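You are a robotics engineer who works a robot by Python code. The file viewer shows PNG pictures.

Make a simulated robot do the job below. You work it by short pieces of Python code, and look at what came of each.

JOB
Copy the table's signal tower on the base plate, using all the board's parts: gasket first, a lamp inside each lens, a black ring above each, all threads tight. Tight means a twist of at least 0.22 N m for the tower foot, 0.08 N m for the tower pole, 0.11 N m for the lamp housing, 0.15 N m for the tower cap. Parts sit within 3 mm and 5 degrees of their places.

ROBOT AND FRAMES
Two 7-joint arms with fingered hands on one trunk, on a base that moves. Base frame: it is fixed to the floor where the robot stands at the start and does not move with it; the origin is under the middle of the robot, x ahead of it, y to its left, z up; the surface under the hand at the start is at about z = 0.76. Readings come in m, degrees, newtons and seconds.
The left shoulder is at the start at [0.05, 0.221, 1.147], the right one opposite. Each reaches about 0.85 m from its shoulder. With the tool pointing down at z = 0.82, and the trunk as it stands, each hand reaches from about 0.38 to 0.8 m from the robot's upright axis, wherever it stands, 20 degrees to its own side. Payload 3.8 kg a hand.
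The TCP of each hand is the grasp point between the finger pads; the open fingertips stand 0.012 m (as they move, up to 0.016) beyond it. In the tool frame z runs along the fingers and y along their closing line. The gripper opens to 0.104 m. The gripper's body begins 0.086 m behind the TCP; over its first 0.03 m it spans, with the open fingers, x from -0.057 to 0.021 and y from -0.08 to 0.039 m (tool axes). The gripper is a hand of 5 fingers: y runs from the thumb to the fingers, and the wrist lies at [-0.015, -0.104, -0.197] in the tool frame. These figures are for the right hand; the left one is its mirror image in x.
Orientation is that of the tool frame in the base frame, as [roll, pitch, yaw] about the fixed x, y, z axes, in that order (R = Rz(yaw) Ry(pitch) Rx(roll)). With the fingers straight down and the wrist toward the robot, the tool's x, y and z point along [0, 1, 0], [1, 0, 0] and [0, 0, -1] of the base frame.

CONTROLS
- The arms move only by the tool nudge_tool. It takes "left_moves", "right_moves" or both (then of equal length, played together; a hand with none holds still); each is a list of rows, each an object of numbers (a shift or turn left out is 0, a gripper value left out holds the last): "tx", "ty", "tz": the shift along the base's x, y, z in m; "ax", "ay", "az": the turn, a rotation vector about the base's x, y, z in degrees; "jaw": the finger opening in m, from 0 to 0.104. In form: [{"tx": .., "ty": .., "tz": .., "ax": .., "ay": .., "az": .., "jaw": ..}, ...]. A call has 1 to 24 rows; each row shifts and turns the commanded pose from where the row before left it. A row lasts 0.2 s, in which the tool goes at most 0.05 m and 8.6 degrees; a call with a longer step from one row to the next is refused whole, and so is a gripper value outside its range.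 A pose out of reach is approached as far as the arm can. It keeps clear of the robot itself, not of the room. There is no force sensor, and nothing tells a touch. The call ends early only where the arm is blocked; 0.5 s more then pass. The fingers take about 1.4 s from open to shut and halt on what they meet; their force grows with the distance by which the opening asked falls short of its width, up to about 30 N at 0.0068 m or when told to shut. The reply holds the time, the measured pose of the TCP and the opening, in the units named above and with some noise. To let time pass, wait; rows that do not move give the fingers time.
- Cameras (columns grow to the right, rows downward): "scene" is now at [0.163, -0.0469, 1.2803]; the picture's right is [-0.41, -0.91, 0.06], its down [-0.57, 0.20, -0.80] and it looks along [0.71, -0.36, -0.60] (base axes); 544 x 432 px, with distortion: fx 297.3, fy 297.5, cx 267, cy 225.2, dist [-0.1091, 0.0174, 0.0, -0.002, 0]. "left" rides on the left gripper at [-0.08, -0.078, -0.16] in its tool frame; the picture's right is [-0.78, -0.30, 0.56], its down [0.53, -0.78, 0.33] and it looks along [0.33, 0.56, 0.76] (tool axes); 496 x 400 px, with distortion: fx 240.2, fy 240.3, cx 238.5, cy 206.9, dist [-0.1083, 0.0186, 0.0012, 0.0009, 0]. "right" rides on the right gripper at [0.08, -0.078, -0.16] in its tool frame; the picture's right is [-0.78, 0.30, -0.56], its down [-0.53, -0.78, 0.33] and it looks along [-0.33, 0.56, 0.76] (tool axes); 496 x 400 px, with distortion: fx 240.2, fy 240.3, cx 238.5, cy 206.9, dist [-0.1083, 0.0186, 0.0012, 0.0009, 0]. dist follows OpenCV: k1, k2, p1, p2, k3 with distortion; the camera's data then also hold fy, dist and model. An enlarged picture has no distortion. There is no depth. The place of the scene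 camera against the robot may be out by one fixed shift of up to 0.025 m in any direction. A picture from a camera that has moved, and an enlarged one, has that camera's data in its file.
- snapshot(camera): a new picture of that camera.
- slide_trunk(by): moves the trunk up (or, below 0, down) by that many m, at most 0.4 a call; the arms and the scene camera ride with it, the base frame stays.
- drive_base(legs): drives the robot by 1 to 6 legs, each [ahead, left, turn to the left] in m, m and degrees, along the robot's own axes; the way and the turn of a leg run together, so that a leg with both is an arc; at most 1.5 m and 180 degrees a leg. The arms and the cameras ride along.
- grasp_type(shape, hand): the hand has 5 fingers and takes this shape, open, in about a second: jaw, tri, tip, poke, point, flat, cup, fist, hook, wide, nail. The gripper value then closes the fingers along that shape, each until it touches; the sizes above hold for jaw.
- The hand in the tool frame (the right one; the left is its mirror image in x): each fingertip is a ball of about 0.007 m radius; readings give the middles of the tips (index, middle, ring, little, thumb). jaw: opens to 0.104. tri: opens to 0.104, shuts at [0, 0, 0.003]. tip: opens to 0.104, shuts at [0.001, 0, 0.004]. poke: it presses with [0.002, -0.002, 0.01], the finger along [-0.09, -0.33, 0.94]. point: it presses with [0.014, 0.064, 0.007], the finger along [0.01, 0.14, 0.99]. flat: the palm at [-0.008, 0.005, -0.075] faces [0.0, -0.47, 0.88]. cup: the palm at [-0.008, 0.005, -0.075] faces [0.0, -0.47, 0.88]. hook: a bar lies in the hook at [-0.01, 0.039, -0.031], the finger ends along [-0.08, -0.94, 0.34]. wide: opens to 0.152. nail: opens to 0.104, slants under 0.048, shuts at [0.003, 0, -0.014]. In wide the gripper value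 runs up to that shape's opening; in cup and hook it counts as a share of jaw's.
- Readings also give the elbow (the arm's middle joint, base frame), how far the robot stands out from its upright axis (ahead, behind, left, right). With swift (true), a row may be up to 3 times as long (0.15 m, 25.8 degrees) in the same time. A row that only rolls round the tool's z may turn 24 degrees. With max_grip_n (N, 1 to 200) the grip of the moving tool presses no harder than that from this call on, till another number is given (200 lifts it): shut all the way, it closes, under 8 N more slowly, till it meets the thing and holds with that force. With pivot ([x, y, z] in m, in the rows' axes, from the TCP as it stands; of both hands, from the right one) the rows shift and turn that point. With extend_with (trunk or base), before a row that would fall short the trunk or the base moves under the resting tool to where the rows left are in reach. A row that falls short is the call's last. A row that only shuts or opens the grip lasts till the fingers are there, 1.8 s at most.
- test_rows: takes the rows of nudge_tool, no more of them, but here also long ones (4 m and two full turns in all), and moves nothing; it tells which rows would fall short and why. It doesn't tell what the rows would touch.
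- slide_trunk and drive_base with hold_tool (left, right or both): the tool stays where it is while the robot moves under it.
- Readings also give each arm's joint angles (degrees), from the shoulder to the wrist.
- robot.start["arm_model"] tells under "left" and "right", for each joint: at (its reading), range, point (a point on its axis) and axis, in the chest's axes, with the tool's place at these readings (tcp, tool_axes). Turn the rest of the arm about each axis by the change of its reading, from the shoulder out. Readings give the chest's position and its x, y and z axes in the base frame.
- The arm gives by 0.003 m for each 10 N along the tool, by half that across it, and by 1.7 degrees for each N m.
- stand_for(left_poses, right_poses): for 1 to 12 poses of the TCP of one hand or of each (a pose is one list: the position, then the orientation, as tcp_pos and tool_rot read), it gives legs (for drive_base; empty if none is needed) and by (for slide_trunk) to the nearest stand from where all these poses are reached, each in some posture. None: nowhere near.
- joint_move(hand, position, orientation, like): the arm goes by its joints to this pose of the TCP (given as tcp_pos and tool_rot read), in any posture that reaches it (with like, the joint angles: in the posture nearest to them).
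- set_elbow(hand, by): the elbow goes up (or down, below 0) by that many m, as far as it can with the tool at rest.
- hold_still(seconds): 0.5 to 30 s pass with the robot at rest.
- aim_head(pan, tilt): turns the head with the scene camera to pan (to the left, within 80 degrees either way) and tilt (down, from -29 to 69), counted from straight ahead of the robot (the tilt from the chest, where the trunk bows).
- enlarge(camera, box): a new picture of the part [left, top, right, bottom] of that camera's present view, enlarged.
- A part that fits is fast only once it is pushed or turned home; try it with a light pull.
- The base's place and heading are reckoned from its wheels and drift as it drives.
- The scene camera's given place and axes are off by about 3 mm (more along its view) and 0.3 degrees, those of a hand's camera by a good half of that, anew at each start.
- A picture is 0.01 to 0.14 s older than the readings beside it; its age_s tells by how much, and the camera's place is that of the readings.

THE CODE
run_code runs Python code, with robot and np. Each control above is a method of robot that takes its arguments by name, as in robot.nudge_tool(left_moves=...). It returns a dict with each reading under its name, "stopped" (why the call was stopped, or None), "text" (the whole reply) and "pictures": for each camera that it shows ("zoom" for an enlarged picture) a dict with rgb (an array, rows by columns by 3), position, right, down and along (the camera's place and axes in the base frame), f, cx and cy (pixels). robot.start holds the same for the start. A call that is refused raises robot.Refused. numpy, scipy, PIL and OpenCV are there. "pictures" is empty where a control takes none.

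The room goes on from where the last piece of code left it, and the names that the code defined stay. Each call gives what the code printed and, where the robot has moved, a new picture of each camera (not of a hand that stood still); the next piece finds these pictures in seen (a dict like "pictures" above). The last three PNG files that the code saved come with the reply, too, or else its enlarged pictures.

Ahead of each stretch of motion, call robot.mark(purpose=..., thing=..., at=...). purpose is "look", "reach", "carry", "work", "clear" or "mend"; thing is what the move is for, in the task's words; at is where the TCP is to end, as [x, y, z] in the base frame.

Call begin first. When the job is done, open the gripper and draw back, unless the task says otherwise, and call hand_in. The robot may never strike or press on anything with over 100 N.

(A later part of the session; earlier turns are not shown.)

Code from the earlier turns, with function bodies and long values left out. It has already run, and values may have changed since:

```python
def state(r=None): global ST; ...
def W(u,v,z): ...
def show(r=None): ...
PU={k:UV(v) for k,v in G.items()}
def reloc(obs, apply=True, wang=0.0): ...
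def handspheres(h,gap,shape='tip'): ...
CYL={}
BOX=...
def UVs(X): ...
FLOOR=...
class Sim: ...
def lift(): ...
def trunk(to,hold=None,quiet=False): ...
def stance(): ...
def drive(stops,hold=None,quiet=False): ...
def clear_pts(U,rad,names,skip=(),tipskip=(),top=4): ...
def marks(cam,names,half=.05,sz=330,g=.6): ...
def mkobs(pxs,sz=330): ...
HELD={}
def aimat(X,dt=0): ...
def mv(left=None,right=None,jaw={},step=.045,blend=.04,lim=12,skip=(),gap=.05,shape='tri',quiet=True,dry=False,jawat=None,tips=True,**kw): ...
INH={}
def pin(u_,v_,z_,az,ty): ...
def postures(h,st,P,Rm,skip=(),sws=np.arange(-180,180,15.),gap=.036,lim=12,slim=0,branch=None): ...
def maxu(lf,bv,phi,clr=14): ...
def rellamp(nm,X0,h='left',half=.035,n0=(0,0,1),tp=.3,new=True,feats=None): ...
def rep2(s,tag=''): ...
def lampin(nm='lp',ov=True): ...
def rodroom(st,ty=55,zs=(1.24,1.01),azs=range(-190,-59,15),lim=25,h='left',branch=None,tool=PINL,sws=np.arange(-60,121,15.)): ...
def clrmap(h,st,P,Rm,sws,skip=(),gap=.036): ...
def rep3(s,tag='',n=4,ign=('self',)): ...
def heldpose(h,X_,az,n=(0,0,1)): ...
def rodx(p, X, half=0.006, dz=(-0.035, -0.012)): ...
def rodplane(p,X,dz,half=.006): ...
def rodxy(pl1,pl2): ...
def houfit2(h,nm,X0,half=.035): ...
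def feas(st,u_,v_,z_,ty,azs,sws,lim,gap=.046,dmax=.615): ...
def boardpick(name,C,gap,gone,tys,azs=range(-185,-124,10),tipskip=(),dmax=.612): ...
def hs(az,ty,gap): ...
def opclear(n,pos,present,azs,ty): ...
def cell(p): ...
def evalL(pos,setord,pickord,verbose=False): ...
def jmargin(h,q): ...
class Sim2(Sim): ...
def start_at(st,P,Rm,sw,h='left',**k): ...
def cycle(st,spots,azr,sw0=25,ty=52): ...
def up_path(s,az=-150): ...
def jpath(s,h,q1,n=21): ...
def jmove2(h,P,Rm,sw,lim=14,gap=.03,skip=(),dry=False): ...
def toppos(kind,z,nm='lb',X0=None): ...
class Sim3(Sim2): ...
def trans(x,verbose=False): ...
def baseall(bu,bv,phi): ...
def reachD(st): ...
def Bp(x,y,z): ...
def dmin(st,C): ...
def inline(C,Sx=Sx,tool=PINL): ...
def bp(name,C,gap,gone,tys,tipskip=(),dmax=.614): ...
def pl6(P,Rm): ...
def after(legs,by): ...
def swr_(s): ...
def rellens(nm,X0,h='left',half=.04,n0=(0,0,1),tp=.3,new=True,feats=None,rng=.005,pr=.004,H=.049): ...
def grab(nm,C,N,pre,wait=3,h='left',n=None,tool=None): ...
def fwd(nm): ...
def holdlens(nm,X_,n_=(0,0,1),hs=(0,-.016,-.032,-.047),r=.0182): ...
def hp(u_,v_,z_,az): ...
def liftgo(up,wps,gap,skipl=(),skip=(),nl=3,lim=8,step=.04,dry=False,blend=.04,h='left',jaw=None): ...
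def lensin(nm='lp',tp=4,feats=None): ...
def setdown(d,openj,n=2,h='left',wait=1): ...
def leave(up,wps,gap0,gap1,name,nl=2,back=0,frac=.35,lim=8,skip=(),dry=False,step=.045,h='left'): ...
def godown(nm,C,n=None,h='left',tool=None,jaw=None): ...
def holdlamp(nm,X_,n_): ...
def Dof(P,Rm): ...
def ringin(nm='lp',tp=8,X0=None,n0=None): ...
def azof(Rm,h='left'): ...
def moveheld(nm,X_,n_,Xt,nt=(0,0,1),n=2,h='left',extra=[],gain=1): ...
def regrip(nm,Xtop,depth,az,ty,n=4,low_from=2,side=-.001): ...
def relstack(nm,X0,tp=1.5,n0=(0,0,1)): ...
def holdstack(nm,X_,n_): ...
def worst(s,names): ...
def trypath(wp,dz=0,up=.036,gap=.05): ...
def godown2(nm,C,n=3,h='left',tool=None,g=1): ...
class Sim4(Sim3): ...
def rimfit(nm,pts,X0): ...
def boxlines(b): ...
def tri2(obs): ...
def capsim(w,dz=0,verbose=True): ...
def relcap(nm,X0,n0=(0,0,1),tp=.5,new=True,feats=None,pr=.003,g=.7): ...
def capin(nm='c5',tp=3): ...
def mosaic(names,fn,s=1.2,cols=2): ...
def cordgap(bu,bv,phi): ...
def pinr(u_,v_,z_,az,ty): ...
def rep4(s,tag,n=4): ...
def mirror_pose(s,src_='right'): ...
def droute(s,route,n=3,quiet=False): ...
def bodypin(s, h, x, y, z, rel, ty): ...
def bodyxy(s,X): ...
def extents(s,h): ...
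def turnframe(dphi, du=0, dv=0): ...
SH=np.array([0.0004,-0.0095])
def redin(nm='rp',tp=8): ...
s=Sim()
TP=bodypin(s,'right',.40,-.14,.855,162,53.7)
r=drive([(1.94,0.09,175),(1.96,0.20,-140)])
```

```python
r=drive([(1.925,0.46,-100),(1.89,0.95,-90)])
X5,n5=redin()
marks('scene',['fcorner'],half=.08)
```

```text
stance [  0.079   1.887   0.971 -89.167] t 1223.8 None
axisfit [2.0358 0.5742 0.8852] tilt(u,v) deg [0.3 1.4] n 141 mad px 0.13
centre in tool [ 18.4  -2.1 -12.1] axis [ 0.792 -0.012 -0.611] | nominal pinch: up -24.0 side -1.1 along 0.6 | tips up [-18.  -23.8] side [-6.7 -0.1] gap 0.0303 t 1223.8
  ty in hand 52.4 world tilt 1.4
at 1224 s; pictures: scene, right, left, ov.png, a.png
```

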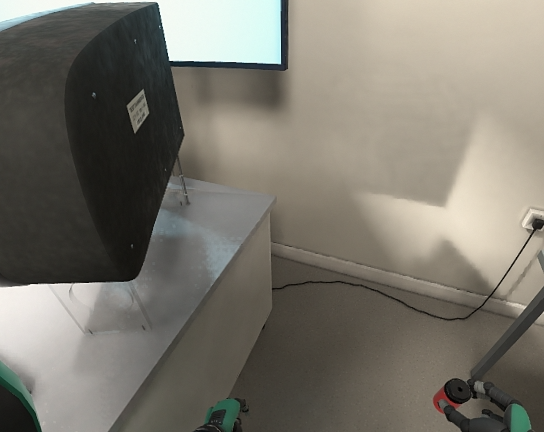

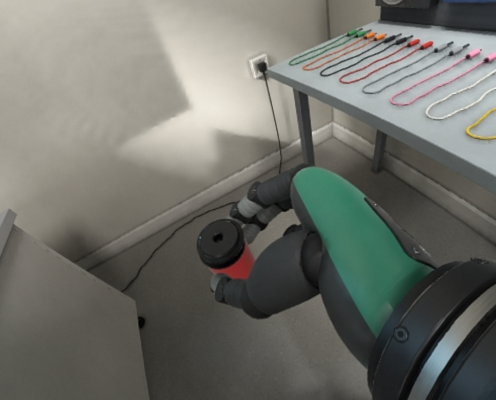

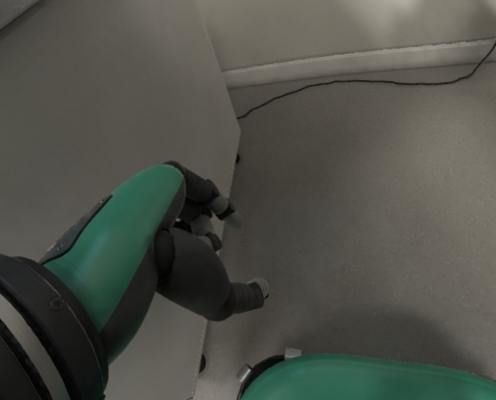

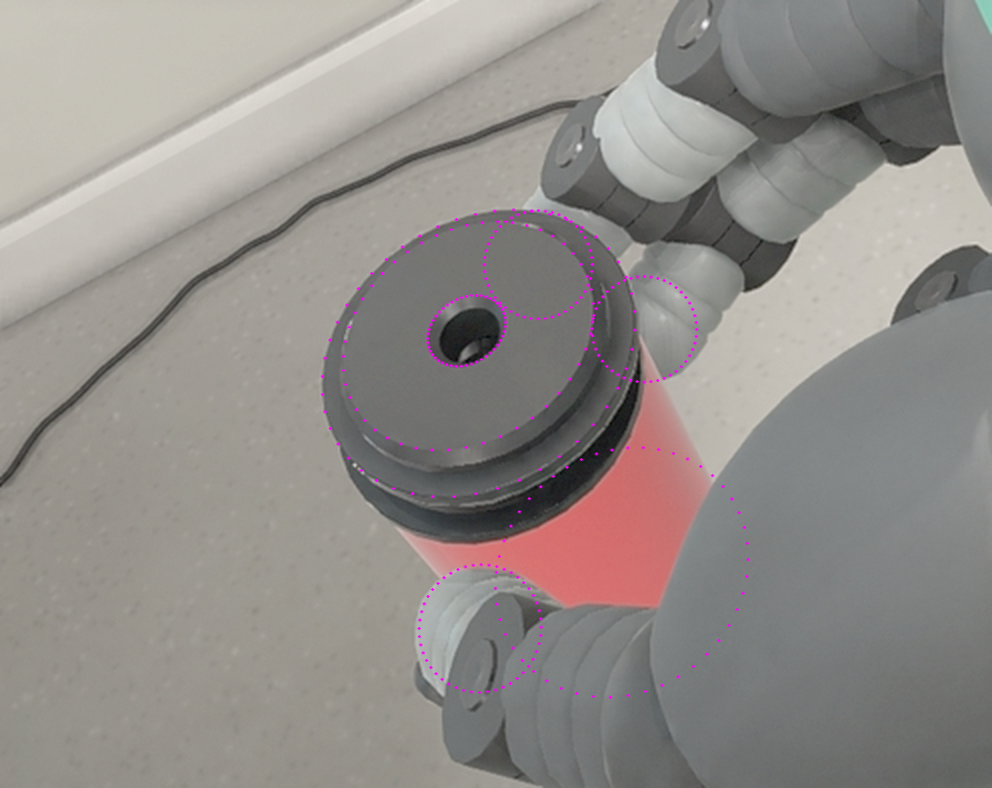

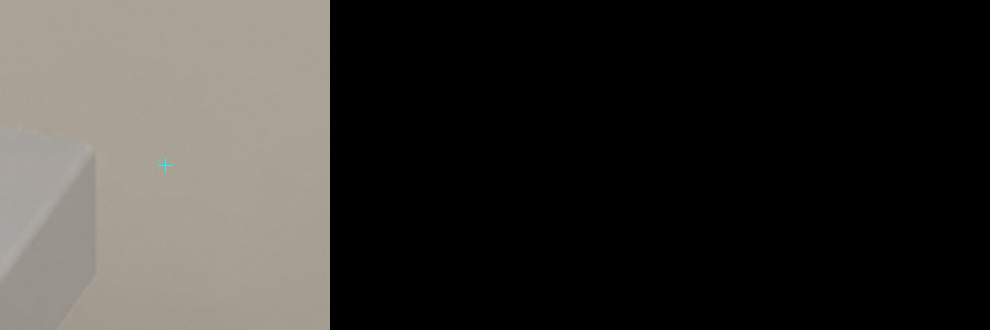

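```python
r=drive([(1.78,1.33,-48),(1.45,1.50,0),(0.3,1.54,0)])
X5,n5=redin()
aimat(W(0.9,0.65,.8)); 
```

```text
stance [ 0.079  0.304  1.522 -0.467] t 1233.8 None
axisfit [0.7055 1.659  0.8861] tilt(u,v) deg [-2.2  0.8] n 149 mad px 0.11
centre in tool [ 18.2  -1.7 -11.7] axis [ 0.784 -0.017 -0.621] | nominal pinch: up -23.7 side -0.6 along 0.2 | tips up [-17.9 -23.3] side [-6.3  0.4] gap 0.0303 t 1233.8
  ty in hand 51.6 world tilt 2.3
pan 56 tilt 30
at 1235 s; pictures: scene, right, left, ov.png
```

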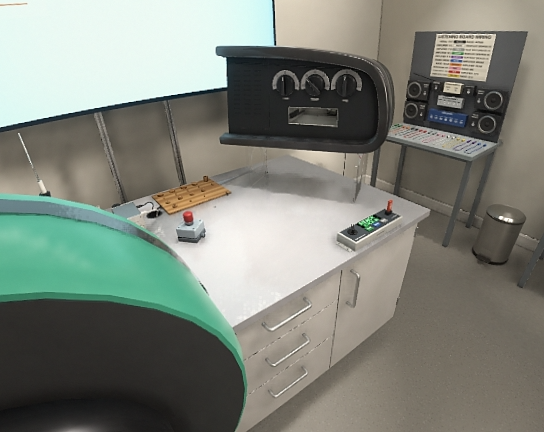

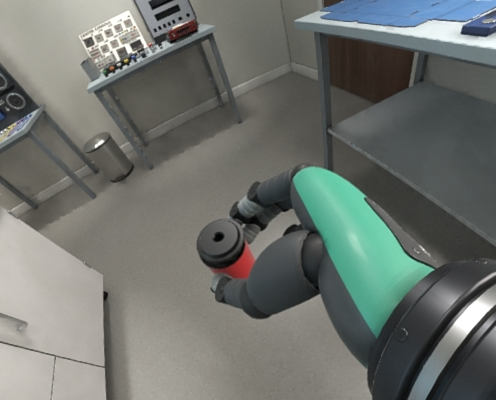

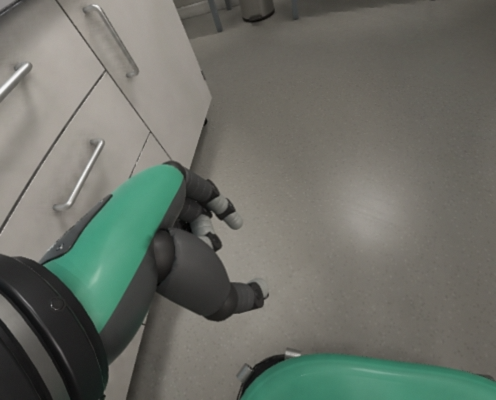

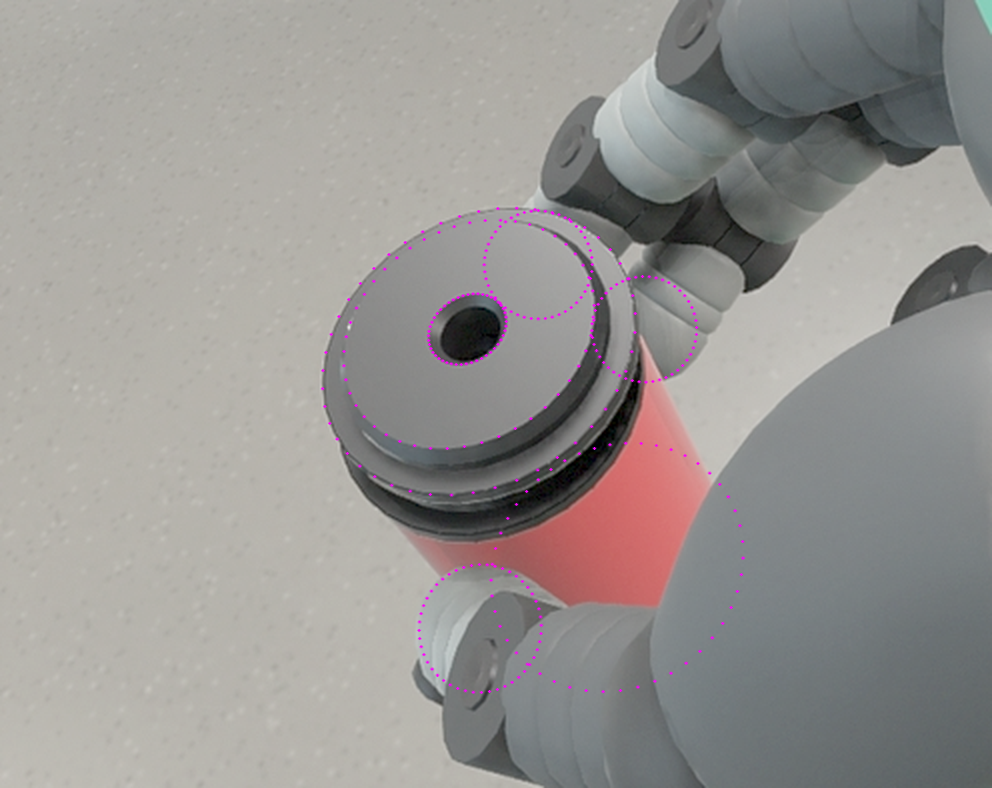

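```python
marks('scene',['tc3','stick','estop','rodtip'],half=.16)
```

```text
at 1235 s; pictures: a.png
```

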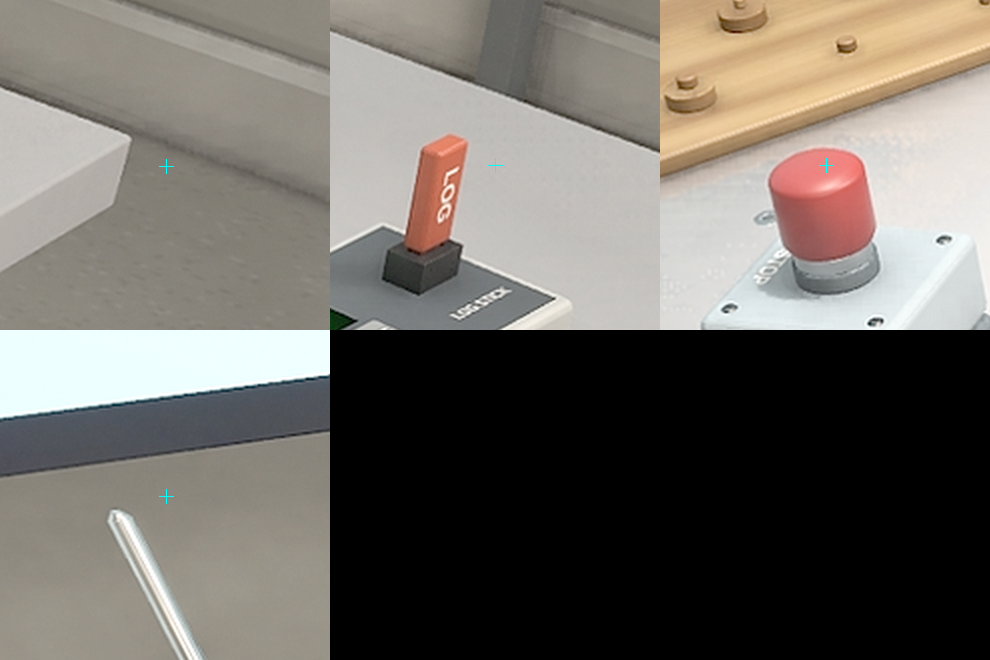

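```python
reloc(mkobs([(130,138),(443,145),(818,172),(116,514)])); print(stance())
s=Sim(held=HELD,gap=.034,shape='tri')
droute(s,[(-0.16,1.54,-45),(-0.353,1.25,-90),(-0.356,0.40,-90)])
```

```text
base uv [0.3043 1.5221] -> [0.2846 1.5149] dang 1.37 res mm [4.5 6.7 2.8 1.9]
(0.07900000000000001, np.float64(0.28458014510937435), np.float64(1.5149317691470812), np.float64(0.9069129836353795))
   (-0.16, 1.54, -45) [(150.6, 'table', 'l', 'palm'), (231.3, 'turn', 'l', 'palm'), (239.1, 'cab', '', 'base')] cord 
   (-0.353, 1.25, -90) [(61.5, 'bench', 'l', 'wrist'), (65.3, 'table', 'r', 'held'), (77.9, 'turn', 'r', 'index')] cord 
   (-0.356, 0.4, -90) [(59.5, 'bench', 'l', 'wrist'), (73.4, 'turn', 'r', 'elbow'), (78.5, 'cab', '', 'base')] cord
at 1235 s; pictures: none, as the robot has not moved
```

```python
state(robot.aim_head(pan=-25,tilt=35))
r=drive([(-0.16,1.54,-45),(-0.350,1.28,-90)])
X5,n5=redin()
marks('scene',['tcorner2','tcorner','estop','rodtip'],half=.12)
```

```text
stance [  0.079  -0.346   1.273 -91.093] t 1242.5 None
axisfit [-0.2125  0.8701  0.8857] tilt(u,v) deg [1.5 2.6] n 136 mad px 0.13
centre in tool [ 18.5  -2.2 -12.3] axis [ 0.774 -0.018 -0.632] | nominal pinch: up -24.3 side -0.5 along 0.7 | tips up [-18.6 -23.9] side [-6.3  0.5] gap 0.0299 t 1242.5
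  ty in hand 50.8 world tilt 3.0
at 1243 s; pictures: scene, right, left, ov.png, a.png
```

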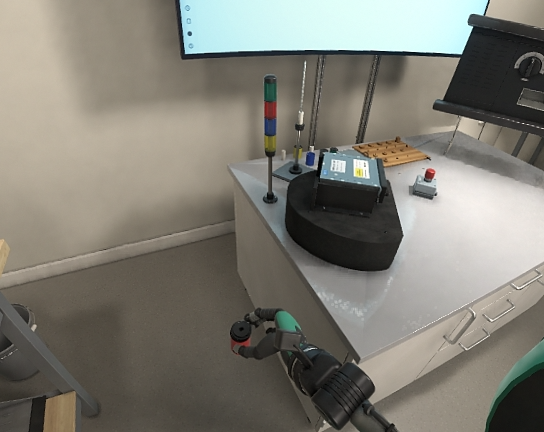

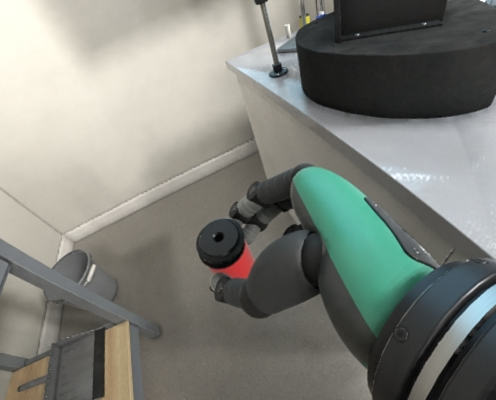

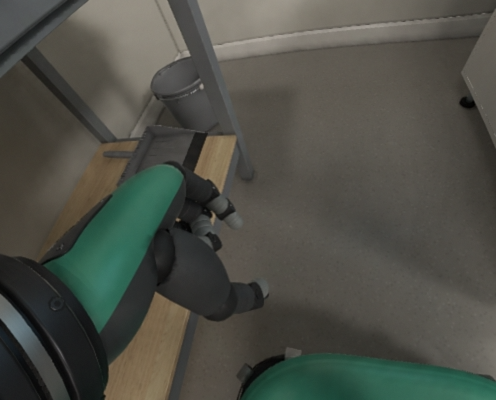

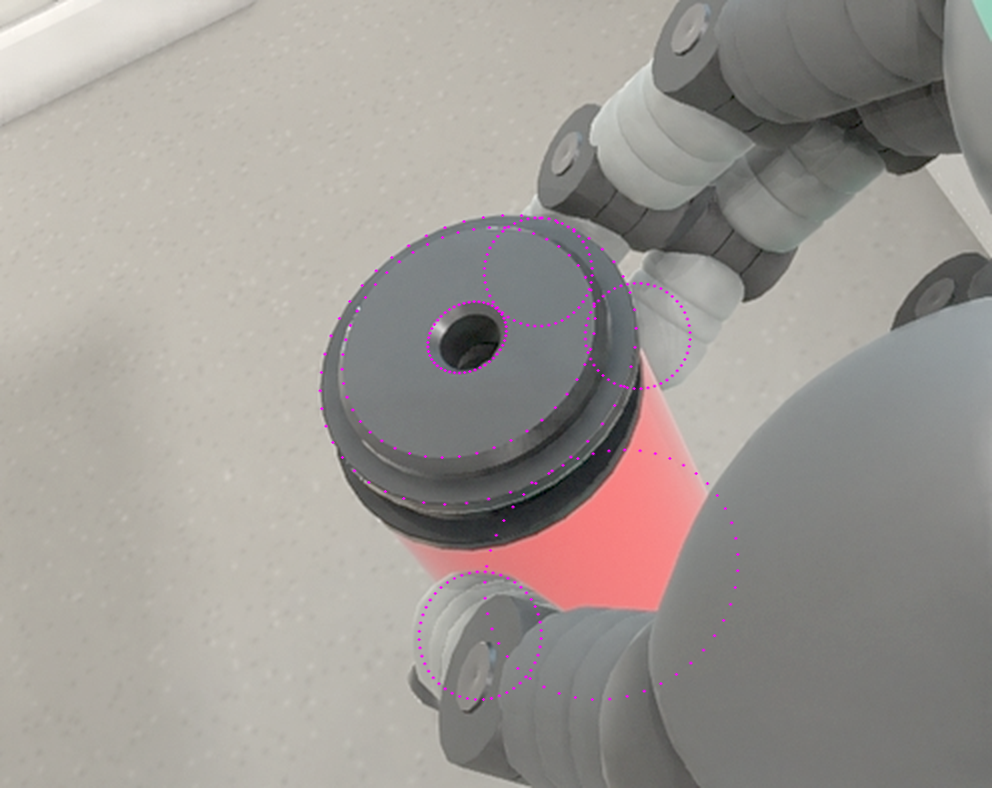

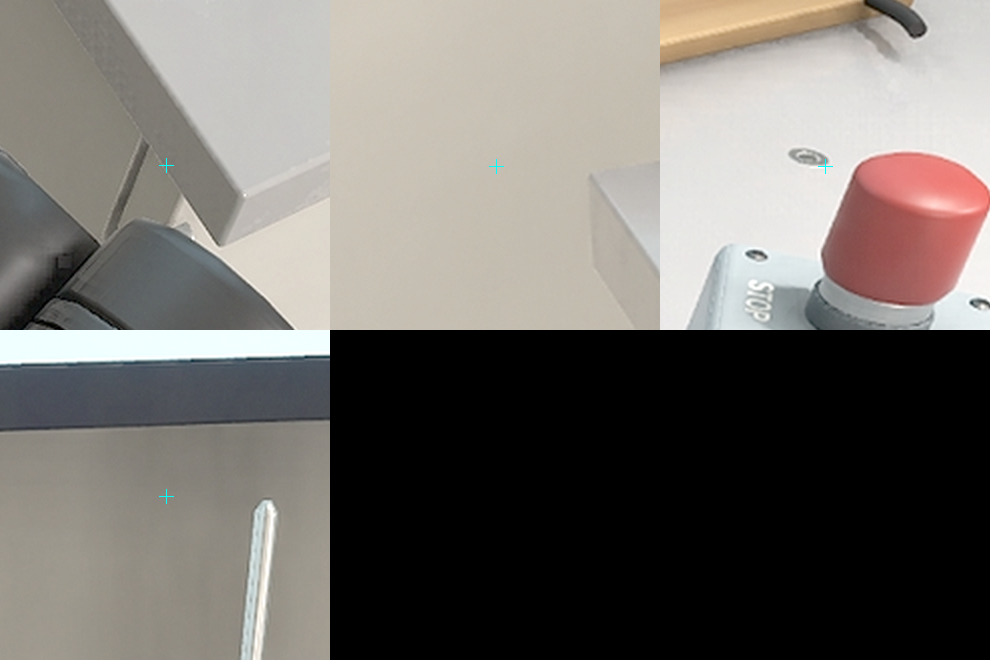

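```python
reloc(mkobs([(244,196),(591,175),(922,180),(265,503)])); print(stance())
for k in ['polesock','boss4','boss3','lpeg4','lpeg3','peg']:
    c=list(CYL[k]); c[0]-=SH[0]; c[1]-=SH[1]; CYL[k]=tuple(c)
s=Sim(held=HELD,gap=.034,shape='tri')
droute(s,[(-0.354,0.80,-90),(-0.356,0.47,-90),(-0.39,0.22,-48)],n=4)
print({k:v for k,v in BOX.items()}); print(FLOOR)
```

```text
base uv [-0.3461  1.273 ] -> [-0.3598  1.2612] dang -0.36 res mm [1.6 0.9 2.2 1.1]
(0.07900000000000001, np.float64(-0.35976859549143125), np.float64(1.2611545190927584), np.float64(-91.45756637741081))
   (-0.354, 0.8, -90) [(51.9, 'bench', 'l', 'wrist'), (72.9, 'turn', 'r', 'elbow'), (79.0, 'cab', '', 'base'), (87.6, 'bench', '', 'base')] cord 
   (-0.356, 0.47, -90) [(59.6, 'bench', 'l', 'wrist'), (72.9, 'turn', 'r', 'elbow'), (79.2, 'cab', '', 'base'), (115.3, 'model', 'r', 'shoulder')] cord 
   (-0.39, 0.22, -48) [(42.7, 'bench', 'l', 'elbow'), (55.4, 'bench', '', 'base'), (58.8, 'table', 'r', 'held'), (81.8, 'cab', '', 'base')] cord 
{'table': ((0, 1.505), (0, 0.944), (0, 0.76)), 'board': ((0.625, 0.945), (0.0325, 0.2695), (0.76, 0.7725)), 'box': ((0.433, 0.527), (0.17, 0.316), (0.76, 0.8345)), 'screen': ((-0.14, 1.515), (-0.2, -0.075), (1.165, 2)), 'wall': ((-2, 3), (-1, -0.42), (0, 3)), 'turn': ((0.07, 0.5), (0.34, 0.9), (0.76, 0.97)), 'bench': ((-1.5, -0.678), (0.42, 1.97), (0.8, 0.89)), 'benchtop': ((-1.5, -0.85), (0.42, 1.97), (0.9, 1.1)), 'audio': ((2.35, 3), (-0.07, 0.77), (0, 0.86)), 'side': ((0.0, 1.7), (2.28, 3), (0, 1.1)), 'vise': ((-0.8, -0.58), (1.72, 1.97), (0.85, 1.03)), 'audio2': ((2.33, 3), (1.22, 2.25), (0, 1.1)), 'panel': ((1.03, 1.32), (0.843, 0.933), (0.76, 0.82)), 'audiop': ((2.55, 3), (-0.07, 0.77), (0, 1.5))}
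{'cab': ((0.019, 1.485), (0.02, 0.912)), 'wall': ((-3, 4), (-2, -0.438)), 'bench': ((-1.5, -0.745), (0.44, 1.96)), 'audio': ((2.42, 3), (-0.05, 0.75)), 'side': ((0.05, 1.55), (2.3, 3)), 'stand': ((0.42, 1.0), (-0.5, 0.0)), 'audio2': ((2.39, 3), (1.25, 2.2)), 'handle': ((0.67, 0.845), (0.9, 0.935)), 'bin': ((-1.45, -1.05), (-0.05, 0.35))}
at 1243 s; pictures: none, as the robot has not moved
```

```python
for k in ['PK','RP','QR','TRp','STT','STF','ZL','AZS','TIPZ','AX','AXU']:
    v=globals()[k]; print(k,str(v)[:200].replace('\n',' '))
import copy,time
HELDR=dict(HELD)
def heldr(u_,v_,ztop,az): return heldpose('right',W(u_,v_,ztop),az)
print(INH['right'])
res=[]
for bv,phi in [(.47,-60),(.42,-60),(.42,-45),(.42,-30),(.36,-60),(.36,-45),(.36,-30),(.30,-45)]:
    bu=-.35; st=[.079,bu,bv,phi]; bc=baseall(bu,bv,phi)[0]
    for (u_,v_) in [(.06,.10),(.09,.07),(.06,.18),(.10,.12)]:
        best=None
        for az in (110,125,140,155,170,185):
            Pp,Rp=heldr(u_,v_,.8224,az)
            for sw,q,c,sc_ in postures('right',st,Pp,Rp,sws=np.arange(0,50,10.),branch=-1):
                m=jmargin('right',q).min(); sc=min(c[0],60)+min(m,25)
                if sc_>5 and (best is None or sc>best[0]): best=(round(sc,1),az,sw,c,round(m),q.round(0).tolist())
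        print(bv,phi,bc[:2],(u_,v_),best)
```

```text
PK {'red': (0.8487, 0.068, 0.813, -164, 78), 'lamp3': (0.7905, 0.118, 0.806, -165, 58), 'ring2': (0.7315, 0.1665, 0.784, -175, 42), 'yel': (0.7895, 0.067, 0.812, -170, 50), 'cap': (0.6156, 0.3205, 0.768,
RP Rotation.from_matrix(array([[ 0.9928, -0.1197,  0.0025],                             [ 0.1197,  0.9928,  0.0006],                             [-0.0026, -0.0003,  1.    ]]))
QR [ 12.9  44.2 -80.5  82.8 -33.3 -43.2 143. ]
TRp (array([ 0.2473, -0.0178,  0.852 ]), array([[ 0.5725,  0.0621,  0.8176],        [ 0.0356, -0.9981,  0.0508],        [ 0.8192,  0.    , -0.5736]]))
STT (0.075, -0.343, 0.246, 24.8)
STF (-0.224, 1.85, 0.04, 150)
ZL 0.8225
AZS range(-195, -94, 5)
TIPZ 1.1912
AX [ 0.6006 -0.0738]
AXU (np.float64(0.23462705331274775), np.float64(0.1896738430456194))
(array([ 0.0217, -0.0022, -0.0149]), array([ 0.7745, -0.0175, -0.6324]))
0.47 -60 (35.9, 'cab') (0.06, 0.1) (85, 140, np.float64(10.0), (97.7, 'model', 'fore'), 32, [2.0, 9.0, -26.0, 95.0, -47.0, -63.0, 136.0])
0.47 -60 (35.9, 'cab') (0.09, 0.07) (85, 140, np.float64(10.0), (77.6, 'model', 'fore'), 29, [8.0, 6.0, -23.0, 88.0, -46.0, -59.0, 134.0])
0.47 -60 (35.9, 'cab') (0.06, 0.18) (85, 140, np.float64(0.0), (75.8, 'model', 'wr'), 29, [-15.0, 6.0, -16.0, 109.0, -51.0, -54.0, 130.0])
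0.47 -60 (35.9, 'cab') (0.1, 0.12) (85, 140, np.float64(10.0), (60.3, 'model', 'wr'), 32, [-1.0, 9.0, -18.0, 97.0, -45.0, -57.0, 131.0])
0.42 -60 (35.9, 'cab') (0.06, 0.1) (85, 140, np.float64(0.0), (104.5, 'model', 'wr'), 27, [-10.0, 4.0, -17.0, 104.0, -51.0, -56.0, 130.0])
0.42 -60 (35.9, 'cab') (0.09, 0.07) (85, 140, np.float64(10.0), (80.7, 'model', 'fore'), 32, [-1.0, 9.0, -20.0, 98.0, -45.0, -58.0, 132.0])
0.42 -60 (35.9, 'cab') (0.06, 0.18) (85, 140, np.float64(0.0), (75.8, 'model', 'wr'), 28, [-25.0, 7.0, -12.0, 116.0, -52.0, -50.0, 131.0])
0.42 -60 (35.9, 'cab') (0.1, 0.12) (85, 140, np.float64(10.0), (60.3, 'model', 'wr'), 34, [-10.0, 11.0, -14.0, 106.0, -45.0, -54.0, 130.0])
0.42 -45 (44.4, 'cab') (0.06, 0.1) (85, 140, np.float64(10.0), (104.5, 'model', 'wr'), 31, [5.0, 8.0, -37.0, 94.0, -46.0, -59.0, 133.0])
0.42 -45 (44.4, 'cab') (0.09, 0.07) (85, 140, np.float64(20.0), (75.1, 'model', 'fore'), 33, [15.0, 10.0, -41.0, 86.0, -40.0, -60.0, 137.0])
0.42 -45 (44.4, 'cab') (0.06, 0.18) (85, 140, np.float64(10.0), (75.8, 'model', 'wr'), 36, [-9.0, 15.0, -30.0, 108.0, -46.0, -55.0, 131.0])
0.42 -45 (44.4, 'cab') (0.1, 0.12) (85, 140, np.float64(10.0), (60.3, 'model', 'wr'), 32, [3.0, 9.0, -29.0, 95.0, -42.0, -53.0, 127.0])
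0.42 -30 (39.6, 'bench') (0.06, 0.1) (85, 140, np.float64(30.0), (96.5, 'model', 'fore'), 30, [25.0, 8.0, -63.0, 83.0, -34.0, -62.0, 142.0])
0.42 -30 (39.6, 'bench') (0.09, 0.07) (85, 140, np.float64(30.0), (76.5, 'model', 'fore'), 26, [30.0, 3.0, -60.0, 72.0, -33.0, -57.0, 141.0])
0.42 -30 (39.6, 'bench') (0.06, 0.18) (85, 140, np.float64(10.0), (75.8, 'model', 'wr'), 34, [3.0, 11.0, -42.0, 99.0, -42.0, -52.0, 126.0])
0.42 -30 (39.6, 'bench') (0.1, 0.12) (85, 140, np.float64(20.0), (60.3, 'model', 'wr'), 30, [18.0, 7.0, -49.0, 83.0, -37.0, -53.0, 131.0])
0.36 -60 (35.9, 'cab') (0.06, 0.1) (85, 140, np.float64(0.0), (104.5, 'model', 'wr'), 29, [-21.0, 6.0, -13.0, 113.0, -51.0, -52.0, 130.0])
0.36 -60 (35.9, 'cab') (0.09, 0.07) (85, 140, np.float64(0.0), (97.6, 'model', 'fore'), 26, [-14.0, 3.0, -10.0, 108.0, -48.0, -49.0, 125.0])
0.36 -60 (35.9, 'cab') (0.06, 0.18) (85, 155, np.float64(0.0), (112.6, 'model', 'wr'), 25, [-29.0, 11.0, -17.0, 119.0, -59.0, -67.0, 147.0])
0.36 -60 (35.9, 'cab') (0.1, 0.12) (85, 140, np.float64(10.0), (60.3, 'model', 'wr'), 30, [-22.0, 10.0, -8.0, 114.0, -45.0, -49.0, 128.0])
0.36 -45 (44.4, 'cab') (0.06, 0.1) (85, 140, np.float64(10.0), (104.5, 'model', 'wr'), 37, [-5.0, 14.0, -32.0, 105.0, -46.0, -57.0, 132.0])
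0.36 -45 (44.4, 'cab') (0.09, 0.07) (85, 140, np.float64(10.0), (91.0, 'model', 'fore'), 33, [1.0, 10.0, -30.0, 98.0, -43.0, -54.0, 128.0])
0.36 -45 (44.4, 'cab') (0.06, 0.18) (85, 140, np.float64(0.0), (75.8, 'model', 'wr'), 28, [-24.0, 10.0, -17.0, 116.0, -47.0, -43.0, 123.0])
0.36 -45 (44.4, 'cab') (0.1, 0.12) (85, 140, np.float64(0.0), (60.3, 'model', 'wr'), 28, [-11.0, 5.0, -17.0, 105.0, -43.0, -44.0, 117.0])
0.36 -30 (39.6, 'bench') (0.06, 0.1) (85, 140, np.float64(10.0), (104.5, 'model', 'wr'), 32, [5.0, 9.0, -44.0, 95.0, -42.0, -53.0, 127.0])
0.36 -30 (39.6, 'bench') (0.09, 0.07) (85, 140, np.float64(20.0), (88.7, 'model', 'fore'), 32, [16.0, 9.0, -49.0, 87.0, -37.0, -54.0, 132.0])
0.36 -30 (39.6, 'bench') (0.06, 0.18) (85, 140, np.float64(10.0), (75.8, 'model', 'wr'), 36, [-7.0, 16.0, -36.0, 108.0, -41.0, -48.0, 123.0])
0.36 -30 (39.6, 'bench') (0.1, 0.12) (85, 140, np.float64(10.0), (60.3, 'model', 'wr'), 32, [4.0, 9.0, -36.0, 95.0, -38.0, -47.0, 121.0])
0.3 -45 (44.4, 'cab') (0.06, 0.1) (85, 140, np.float64(10.0), (104.5, 'model', 'wr'), 31, [-17.0, 17.0, -26.0, 113.0, -46.0, -52.0, 131.0])
0.3 -45 (44.4, 'cab') (0.09, 0.07) (85, 140, np.float64(0.0), (101.6, 'model', 'wr'), 29, [-13.0, 6.0, -18.0, 107.0, -44.0, -45.0, 118.0])
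0.3 -45 (44.4, 'cab') (0.06, 0.18) (np.float64(85.0), 155, np.float64(10.0), (112.6, 'model', 'wr'), 25, [-24.0, 22.0, -27.0, 119.0, -54.0, -65.0, 147.0])
0.3 -45 (44.4, 'cab') (0.1, 0.12) (85, 140, np.float64(0.0), (60.3, 'model', 'wr'), 28, [-21.0, 5.0, -10.0, 113.0, -38.0, -38.0, 111.0])
at 1243 s; pictures: none, as the robot has not moved
```

```python
for bu,bv in [(-.357,.42),(-.365,.40),(-.36,.36),(-.37,.36)]:
    print(bu,bv,[(ph,)+baseall(bu,bv,ph)[0][:2] for ph in range(-90,31,15)])
XS=(0.05,-.335,.42,22); print(baseall(*XS[1:]))
def bestL(st,u_,v_,z_,azs,tys,skip=(),gap=.048,sws=np.arange(0,60,10.),n=1):
    out=[]
    for az in azs:
        for ty in tys:
            Pp,Rp=pin(u_,v_,z_,az,ty); Pn,r2,n2=handspheres('left',gap,'tip'); ch=clear_pts(UVs(Pp+Pn@Rp.T),r2,n2,skip=skip,top=1)[0]
            for sw,q,c,sc_ in postures('left',st,Pp,Rp,sws=sws,branch=-1,skip=skip):
                m=jmargin('left',q).min(); sc=min(c[0],40)+min(m,25)+min(ch[0],25)+min(sc_,20)
                out.append((round(float(sc),1),az,ty,float(sw),c,ch,round(m),round(sc_),q.round(0).tolist()))
    out.sort(key=lambda x:-x[0]); return out[:n]
for (u_,v_) in [(.06,.10),(.09,.07),(.06,.18),(.10,.12)]:
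    print((u_,v_),'ring',bestL(XS,u_,v_,.817,range(-210,-110,10),(45,)))
    print('      lens',bestL(XS,u_,v_,.799,range(-210,-110,10),(55,)))
```

```text
-0.357 0.42 [(-90, 82.0, 'cab'), (-75, 51.4, 'cab'), (-60, 42.9, 'cab'), (-45, 51.4, 'cab'), (-30, 32.6, 'bench'), (-15, 12.5, 'bench'), (0, 10.7, 'bench'), (15, 42.2, 'bench'), (30, 79.9, 'cab')]
-0.365 0.4 [(-90, 90.0, 'cab'), (-75, 59.4, 'cab'), (-60, 50.9, 'cab'), (-45, 59.4, 'cab'), (-30, 24.6, 'bench'), (-15, 5.9, 'bench'), (0, 5.7, 'bench'), (15, 50.2, 'bench'), (30, 87.9, 'cab')]
-0.36 0.36 [(-90, 85.0, 'cab'), (-75, 54.4, 'cab'), (-60, 45.9, 'cab'), (-45, 54.4, 'cab'), (-30, 29.6, 'bench'), (-15, 15.6, 'bench'), (0, 16.4, 'bench'), (15, 81.4, 'bench'), (30, 82.9, 'cab')]
-0.37 0.36 [(-90, 95.0, 'cab'), (-75, 64.4, 'cab'), (-60, 55.9, 'cab'), (-45, 63.9, 'bench'), (-30, 19.6, 'bench'), (-15, 5.7, 'bench'), (0, 11.1, 'bench'), (15, 74.2, 'bench'), (30, 92.9, 'cab')]
[(70.5, 'cab', [0.229, 0.19]), (88.5, 'bench', 'corner'), (345.7, 'bin', [-0.37, -0.07])]
(0.06, 0.1) ring [(110.0, -140, 45, 50.0, (157.3, 'table', 'wr'), (49.4, 'table', 'tip'), 26, 35, [-37.0, 3.0, 54.0, 116.0, 84.0, -58.0, -7.0])]
      lens [(108.3, -130, 55, 40.0, (118.6, 'table', 'wr'), (23.3, 'table', 'little'), 26, 38, [-26.0, 3.0, 59.0, 102.0, 91.0, -73.0, -17.0])]
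(0.09, 0.07) ring [(110.0, -150, 45, 50.0, (153.6, 'table', 'wr'), (49.4, 'table', 'tip'), 28, 47, [-37.0, 5.0, 54.0, 114.0, 79.0, -50.0, 3.0])]
      lens [(108.3, -150, 55, 50.0, (119.5, 'table', 'wr'), (23.3, 'table', 'little'), 26, 35, [-35.0, 3.0, 53.0, 107.0, 92.0, -48.0, -6.0])]
(0.06, 0.18) ring [(110.0, -120, 45, 40.0, (142.6, 'table', 'wr'), (49.4, 'table', 'tip'), 27, 43, [-30.0, 5.0, 48.0, 117.0, 81.0, -72.0, -13.0])]
      lens [(108.3, -130, 55, 50.0, (108.9, 'table', 'wr'), (23.3, 'table', 'little'), 26, 32, [-37.0, 3.0, 44.0, 113.0, 92.0, -55.0, -13.0])]
(0.1, 0.12) ring [(110.0, -140, 45, 40.0, (144.3, 'table', 'wr'), (49.4, 'table', 'tip'), 27, 40, [-29.0, 4.0, 52.0, 115.0, 75.0, -60.0, -2.0])]
      lens [(108.3, -150, 55, 50.0, (111.4, 'table', 'wr'), (23.3, 'table', 'little'), 25, 28, [-37.0, 2.0, 45.0, 113.0, 86.0, -40.0, -1.0])]
at 1243 s; pictures: none, as the robot has not moved
```

```python
for bu,bv in [(-.385,.24),(-.39,.22),(-.38,.26),(-.375,.28)]:
    print(bu,bv,[(ph,)+baseall(bu,bv,ph)[0][:2] for ph in range(-60,31,15)])
def seq(spot=(.10,.10),az=150,st1=(-.38,.25,-48),RPK=(.33,-.17,.88,165,50),LPK=(.34,.19,.88,-165,50)):
    s=Sim(held=dict(HELD),gap=.034,shape='tri')
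    droute(s,[(-0.354,0.80,-90),(-0.356,0.47,-90),st1],n=3)
    s.arms('over',right=[heldr(*spot,.89,az)]); rep4(s,'over'); s.skip=('table',); s.arms('down',right=[heldr(*spot,.8224,az)]); rep4(s,'down'); print(s.q['right'].round(0)); s.skip=()
    s.held={}; s.gap=.05; P_,R_=s.pose('right')
    s.arms('up',right=[(P_+[0,0,.055],R_),bodypin(s,'right',*RPK)],left=[bodypin(s,'left',*LPK)]); rep4(s,'park'); print(s.q['right'].round(0),extents(s,'right'),extents(s,'left'))
    droute(s,[(-.38,.25,10),(-.335,.42,22)],n=4)
    return s
s=seq()
```

```text
-0.385 0.24 [(-60, 70.9, 'cab'), (-45, 48.9, 'bench'), (-30, 32.4, 'bench'), (-15, 41.0, 'bench'), (0, 105.7, 'bench'), (15, 133.6, 'cab'), (30, 107.9, 'cab')]
-0.39 0.22 [(-60, 75.9, 'cab'), (-45, 40.8, 'bench'), (-30, 38.9, 'bench'), (-15, 58.8, 'bench'), (0, 120.2, 'bench'), (15, 138.6, 'cab'), (30, 112.9, 'cab')]
-0.38 0.26 [(-60, 65.9, 'cab'), (-45, 53.9, 'bench'), (-30, 29.6, 'bench'), (-15, 30.2, 'bench'), (0, 91.3, 'bench'), (15, 128.6, 'cab'), (30, 102.9, 'cab')]
-0.375 0.28 [(-60, 60.9, 'cab'), (-45, 58.9, 'bench'), (-30, 26.8, 'bench'), (-15, 26.9, 'bench'), (0, 76.8, 'bench'), (15, 123.6, 'cab'), (30, 97.9, 'cab')]
   (-0.354, 0.8, -90) [(51.9, 'bench', 'l', 'wrist'), (72.9, 'turn', 'r', 'elbow'), (79.0, 'cab', '', 'base')] cord 
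   (-0.356, 0.47, -90) [(59.6, 'bench', 'l', 'wrist'), (72.9, 'turn', 'r', 'elbow'), (79.2, 'cab', '', 'base')] cord 
   (-0.38, 0.25, -48) [(47.1, 'bench', 'l', 'elbow'), (58.4, 'table', 'r', 'held'), (65.4, 'bench', '', 'base')] cord 
over err 0.0000 [(58.8, 'table', 'r', 'held'), (65.4, 'bench', '', 'base'), (73.7, 'platec3', 'r', 'held'), (78.9, 'plate3', 'r', 'held')] self {'l': -35.1, 'r': 2.9} sw -8.1 -0.3 L [-0.33 -0.11  0.57] [-24.  -7.   8.  85.  10. -16.  16.] R [0.1  0.1  0.86]
down err 0.0000 [(27.5, 'platec3', 'r', 'middle'), (34.1, 'plate3', 'r', 'middle'), (46.1, 'plate', 'r', 'middle'), (65.4, 'bench', '', 'base')] self {'l': -35.1, 'r': 2.5} sw -8.1 -0.3 L [-0.33 -0.11  0.57] [-24.  -7.   8.  85.  10. -16.  16.] R [0.1 0.1 0.8]
[-23.   2.  -5. 114. -45. -43. 120.]
park err 0.0001 [(32.9, 'table', 'r', 'tip'), (34.0, 'platec3', 'r', 'middle'), (38.7, 'plate3', 'r', 'middle'), (48.7, 'plate', 'r', 'middle')] self {'l': -3.9, 'r': 5.6} sw 7.6 29.5 L [-0.3  -0.13  0.88] [-46.   0.   5. 141.  14. -33.  51.] R [-0.03  0.12  0.88]
[-47.  28.  -6. 142. -22. -35. 104.] {'rad': np.float64(0.454), 'side': np.float64(0.422), 'top': np.float64(1.241), 'elbow': array([-0.15, -0.36])} {'rad': np.float64(0.439), 'side': np.float64(0.291), 'top': np.float64(1.236), 'elbow': array([-0.17,  0.22])}
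   (-0.38, 0.25, 10) [(4.2, 'model', 'r', 'index'), (32.3, 'bench', '', 'base'), (38.3, 'turn', 'r', 'index'), (105.3, 'table', 'l', 'tip')] cord 
   (-0.335, 0.42, 22) [(-26.4, 'model', 'l', 'ring'), (-21.9, 'turn', 'l', 'tip'), (70.5, 'cab', '', 'base'), (102.2, 'bench', 'r', 'elbow')] cord
at 1243 s; pictures: none, as the robot has not moved
```

```python
def tobody(st,u_,v_):
    a_=np.radians(st[3]); d=np.array([u_-st[1],v_-st[2]]); return d[0]*np.cos(a_)+d[1]*np.sin(a_),d[0]*np.sin(a_)-d[1]*np.cos(a_)
print(tobody(XS,.04,.06))
s0=Sim(held=dict(HELD),gap=.034,shape='tri'); droute(s0,[(-0.354,0.80,-90),(-0.356,0.47,-90),(-.38,.24,-48)],quiet=True)
s0.arms('over',right=[heldr(.1,.1,.89,150)]); s0.arms('down',right=[heldr(.1,.1,.8224,150)]); s0.held={}; s0.gap=.05; P_,R_=s0.pose('right'); s0.arms('up',right=[(P_+[0,0,.055],R_)]); s0.worst={}
for RPK,via in [((.20,-.25,.58,165,20),(.30,-.2,.80,165,35)),((.15,-.27,.55,165,15),(.28,-.2,.78,165,35)),((.24,-.2,.60,165,20),(.28,-.2,.8,165,35)),((.27,-.2,.86,165,40),None),((.27,-.2,.82,165,20),None),((.25,-.22,.80,165,10),None)]:
    s=copy.deepcopy(s0); x,y=tobody(XS,.04,.06)
    s.arms('park',right=([bodypin(s,'right',*via)] if via else [])+[bodypin(s,'right',*RPK)],left=[bodypin(s,'left',x,y,.90,-150-22,45)]); rep4(s,str(RPK),3); print('   ',s.q['right'].round(0),jmargin('right',s.q['right']).min().round(0),extents(s,'right'))
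    droute(s,[(-.38,.24,10),(-.335,.42,22)],n=3)
```

```text
(np.float64(0.21283557183281696), np.float64(0.4742636601750104))
(0.2, -0.25, 0.58, 165, 20) err 0.0002 [(-21.5, 'table', 'r', 'palm'), (45.3, 'model', 'r', 'palm'), (65.4, 'bench', '', 'base')] self {'l': 3.0, 'r': 22.7} sw 81.5 76.9 L [-0.59 -0.24  0.9 ] [-66.  14.  54. 124. 100. -33.   3.] R [-0.06  0.26  0.58]
    [-40.  21.  -8.  92. -41.  -8.  92.] 26.0 {'rad': np.float64(0.418), 'side': np.float64(0.389), 'top': np.float64(1.235), 'elbow': array([-0.14, -0.32])}
   (-0.38, 0.24, 10) [(-3.9, 'table', 'r', 'palm'), (35.9, 'bench', '', 'base'), (65.0, 'wall', 'l', 'palm')] cord 
   (-0.335, 0.42, 22) [(51.5, 'screen', 'l', 'cam'), (70.5, 'cab', '', 'base'), (87.7, 'bench', 'r', 'elbow')] cord 
(0.15, -0.27, 0.55, 165, 15) err 0.0002 [(-10.5, 'table', 'r', 'palm'), (43.5, 'model', 'r', 'palm'), (65.2, 'platec3', 'r', 'tip')] self {'l': 3.0, 'r': 22.4} sw 81.5 99.9 L [-0.59 -0.24  0.9 ] [-66.  14.  54. 124. 100. -33.   3.] R [-0.08  0.31  0.55]
    [-42.  15.  -2.  85. -52.   1.  90.] 24.0 {'rad': np.float64(0.4), 'side': np.float64(0.363), 'top': np.float64(1.235), 'elbow': array([-0.15, -0.3 ])}
   (-0.38, 0.24, 10) [(15.7, 'table', 'r', 'palm'), (35.9, 'bench', '', 'base'), (65.0, 'wall', 'l', 'palm')] cord 
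   (-0.335, 0.42, 22) [(51.5, 'screen', 'l', 'cam'), (70.5, 'cab', '', 'base'), (86.2, 'bench', 'r', 'elbow')] cord 
(0.24, -0.2, 0.6, 165, 20) err 0.0002 [(-9.5, 'table', 'r', 'palm'), (63.1, 'model', 'r', 'palm'), (65.4, 'bench', '', 'base')] self {'l': 3.0, 'r': 22.6} sw 81.5 39.6 L [-0.59 -0.24  0.9 ] [-66.  14.  54. 124. 100. -33.   3.] R [-0.07  0.2   0.6 ]
    [-34.  24. -18.  97. -37. -21.  92.] 32.0 {'rad': np.float64(0.418), 'side': np.float64(0.399), 'top': np.float64(1.232), 'elbow': array([-0.12, -0.33])}
   (-0.38, 0.24, 10) [(2.2, 'table', 'r', 'palm'), (35.9, 'bench', '', 'base'), (65.0, 'wall', 'l', 'palm')] cord 
   (-0.335, 0.42, 22) [(51.5, 'screen', 'l', 'cam'), (70.5, 'cab', '', 'base'), (90.8, 'bench', 'r', 'elbow')] cord 
(0.27, -0.2, 0.86, 165, 40) err 0.0096 [(58.0, 'model', 'r', 'palm'), (65.4, 'bench', '', 'base'), (69.8, 'platec3', 'r', 'tip')] self {'l': 2.5, 'r': 17.6} sw 81.5 49.2 L [-0.59 -0.24  0.9 ] [-66.  14.  54. 124. 100. -33.   3.] R [-0.05  0.17  0.85]
    [-61.  29.   2. 144. -19. -29.  96.] 0.0 {'rad': np.float64(0.476), 'side': np.float64(0.43), 'top': np.float64(1.251), 'elbow': array([-0.19, -0.36])}
   (-0.38, 0.24, 10) [(32.6, 'model', 'r', 'middle'), (35.9, 'bench', '', 'base'), (65.0, 'wall', 'l', 'palm')] cord 
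   (-0.335, 0.42, 22) [(51.5, 'screen', 'l', 'cam'), (70.5, 'cab', '', 'base'), (125.9, 'table', 'l', 'tip')] cord 
(0.27, -0.2, 0.82, 165, 20) err 0.0002 [(51.6, 'table', 'r', 'tip'), (65.4, 'bench', '', 'base'), (67.3, 'model', 'r', 'palm')] self {'l': 2.5, 'r': 20.5} sw 81.5 52.0 L [-0.59 -0.24  0.9 ] [-66.  14.  54. 124. 100. -33.   3.] R [-0.05  0.17  0.82]
    [-48.  45.  -6. 143. -10. -51.  81.] 1.0 {'rad': np.float64(0.507), 'side': np.float64(0.491), 'top': np.float64(1.248), 'elbow': array([-0.12, -0.43])}
   (-0.38, 0.24, 10) [(27.9, 'model', 'r', 'palm'), (35.9, 'bench', '', 'base'), (50.2, 'table', 'r', 'tip')] cord 
   (-0.335, 0.42, 22) [(51.5, 'screen', 'l', 'cam'), (70.5, 'cab', '', 'base'), (124.6, 'table', 'r', 'tip')] cord 
(0.25, -0.22, 0.8, 165, 10) err 0.0002 [(34.6, 'table', 'r', 'tip'), (55.8, 'model', 'r', 'palm'), (65.4, 'bench', '', 'base')] self {'l': 3.0, 'r': 22.5} sw 81.5 68.8 L [-0.59 -0.24  0.9 ] [-66.  14.  54. 124. 100. -33.   3.] R [-0.05  0.2   0.8 ]
    [-50.  55.  -6. 142.  -8. -50.  74.] 2.0 {'rad': np.float64(0.534), 'side': np.float64(0.526), 'top': np.float64(1.254), 'elbow': array([-0.09, -0.46])}
   (-0.38, 0.24, 10) [(24.1, 'model', 'r', 'palm'), (33.3, 'table', 'r', 'tip'), (35.9, 'bench', '', 'base')] cord 
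   (-0.335, 0.42, 22) [(51.5, 'screen', 'l', 'cam'), (70.5, 'cab', '', 'base'), (125.9, 'table', 'l', 'tip')] cord
at 1243 s; pictures: none, as the robot has not moved
```

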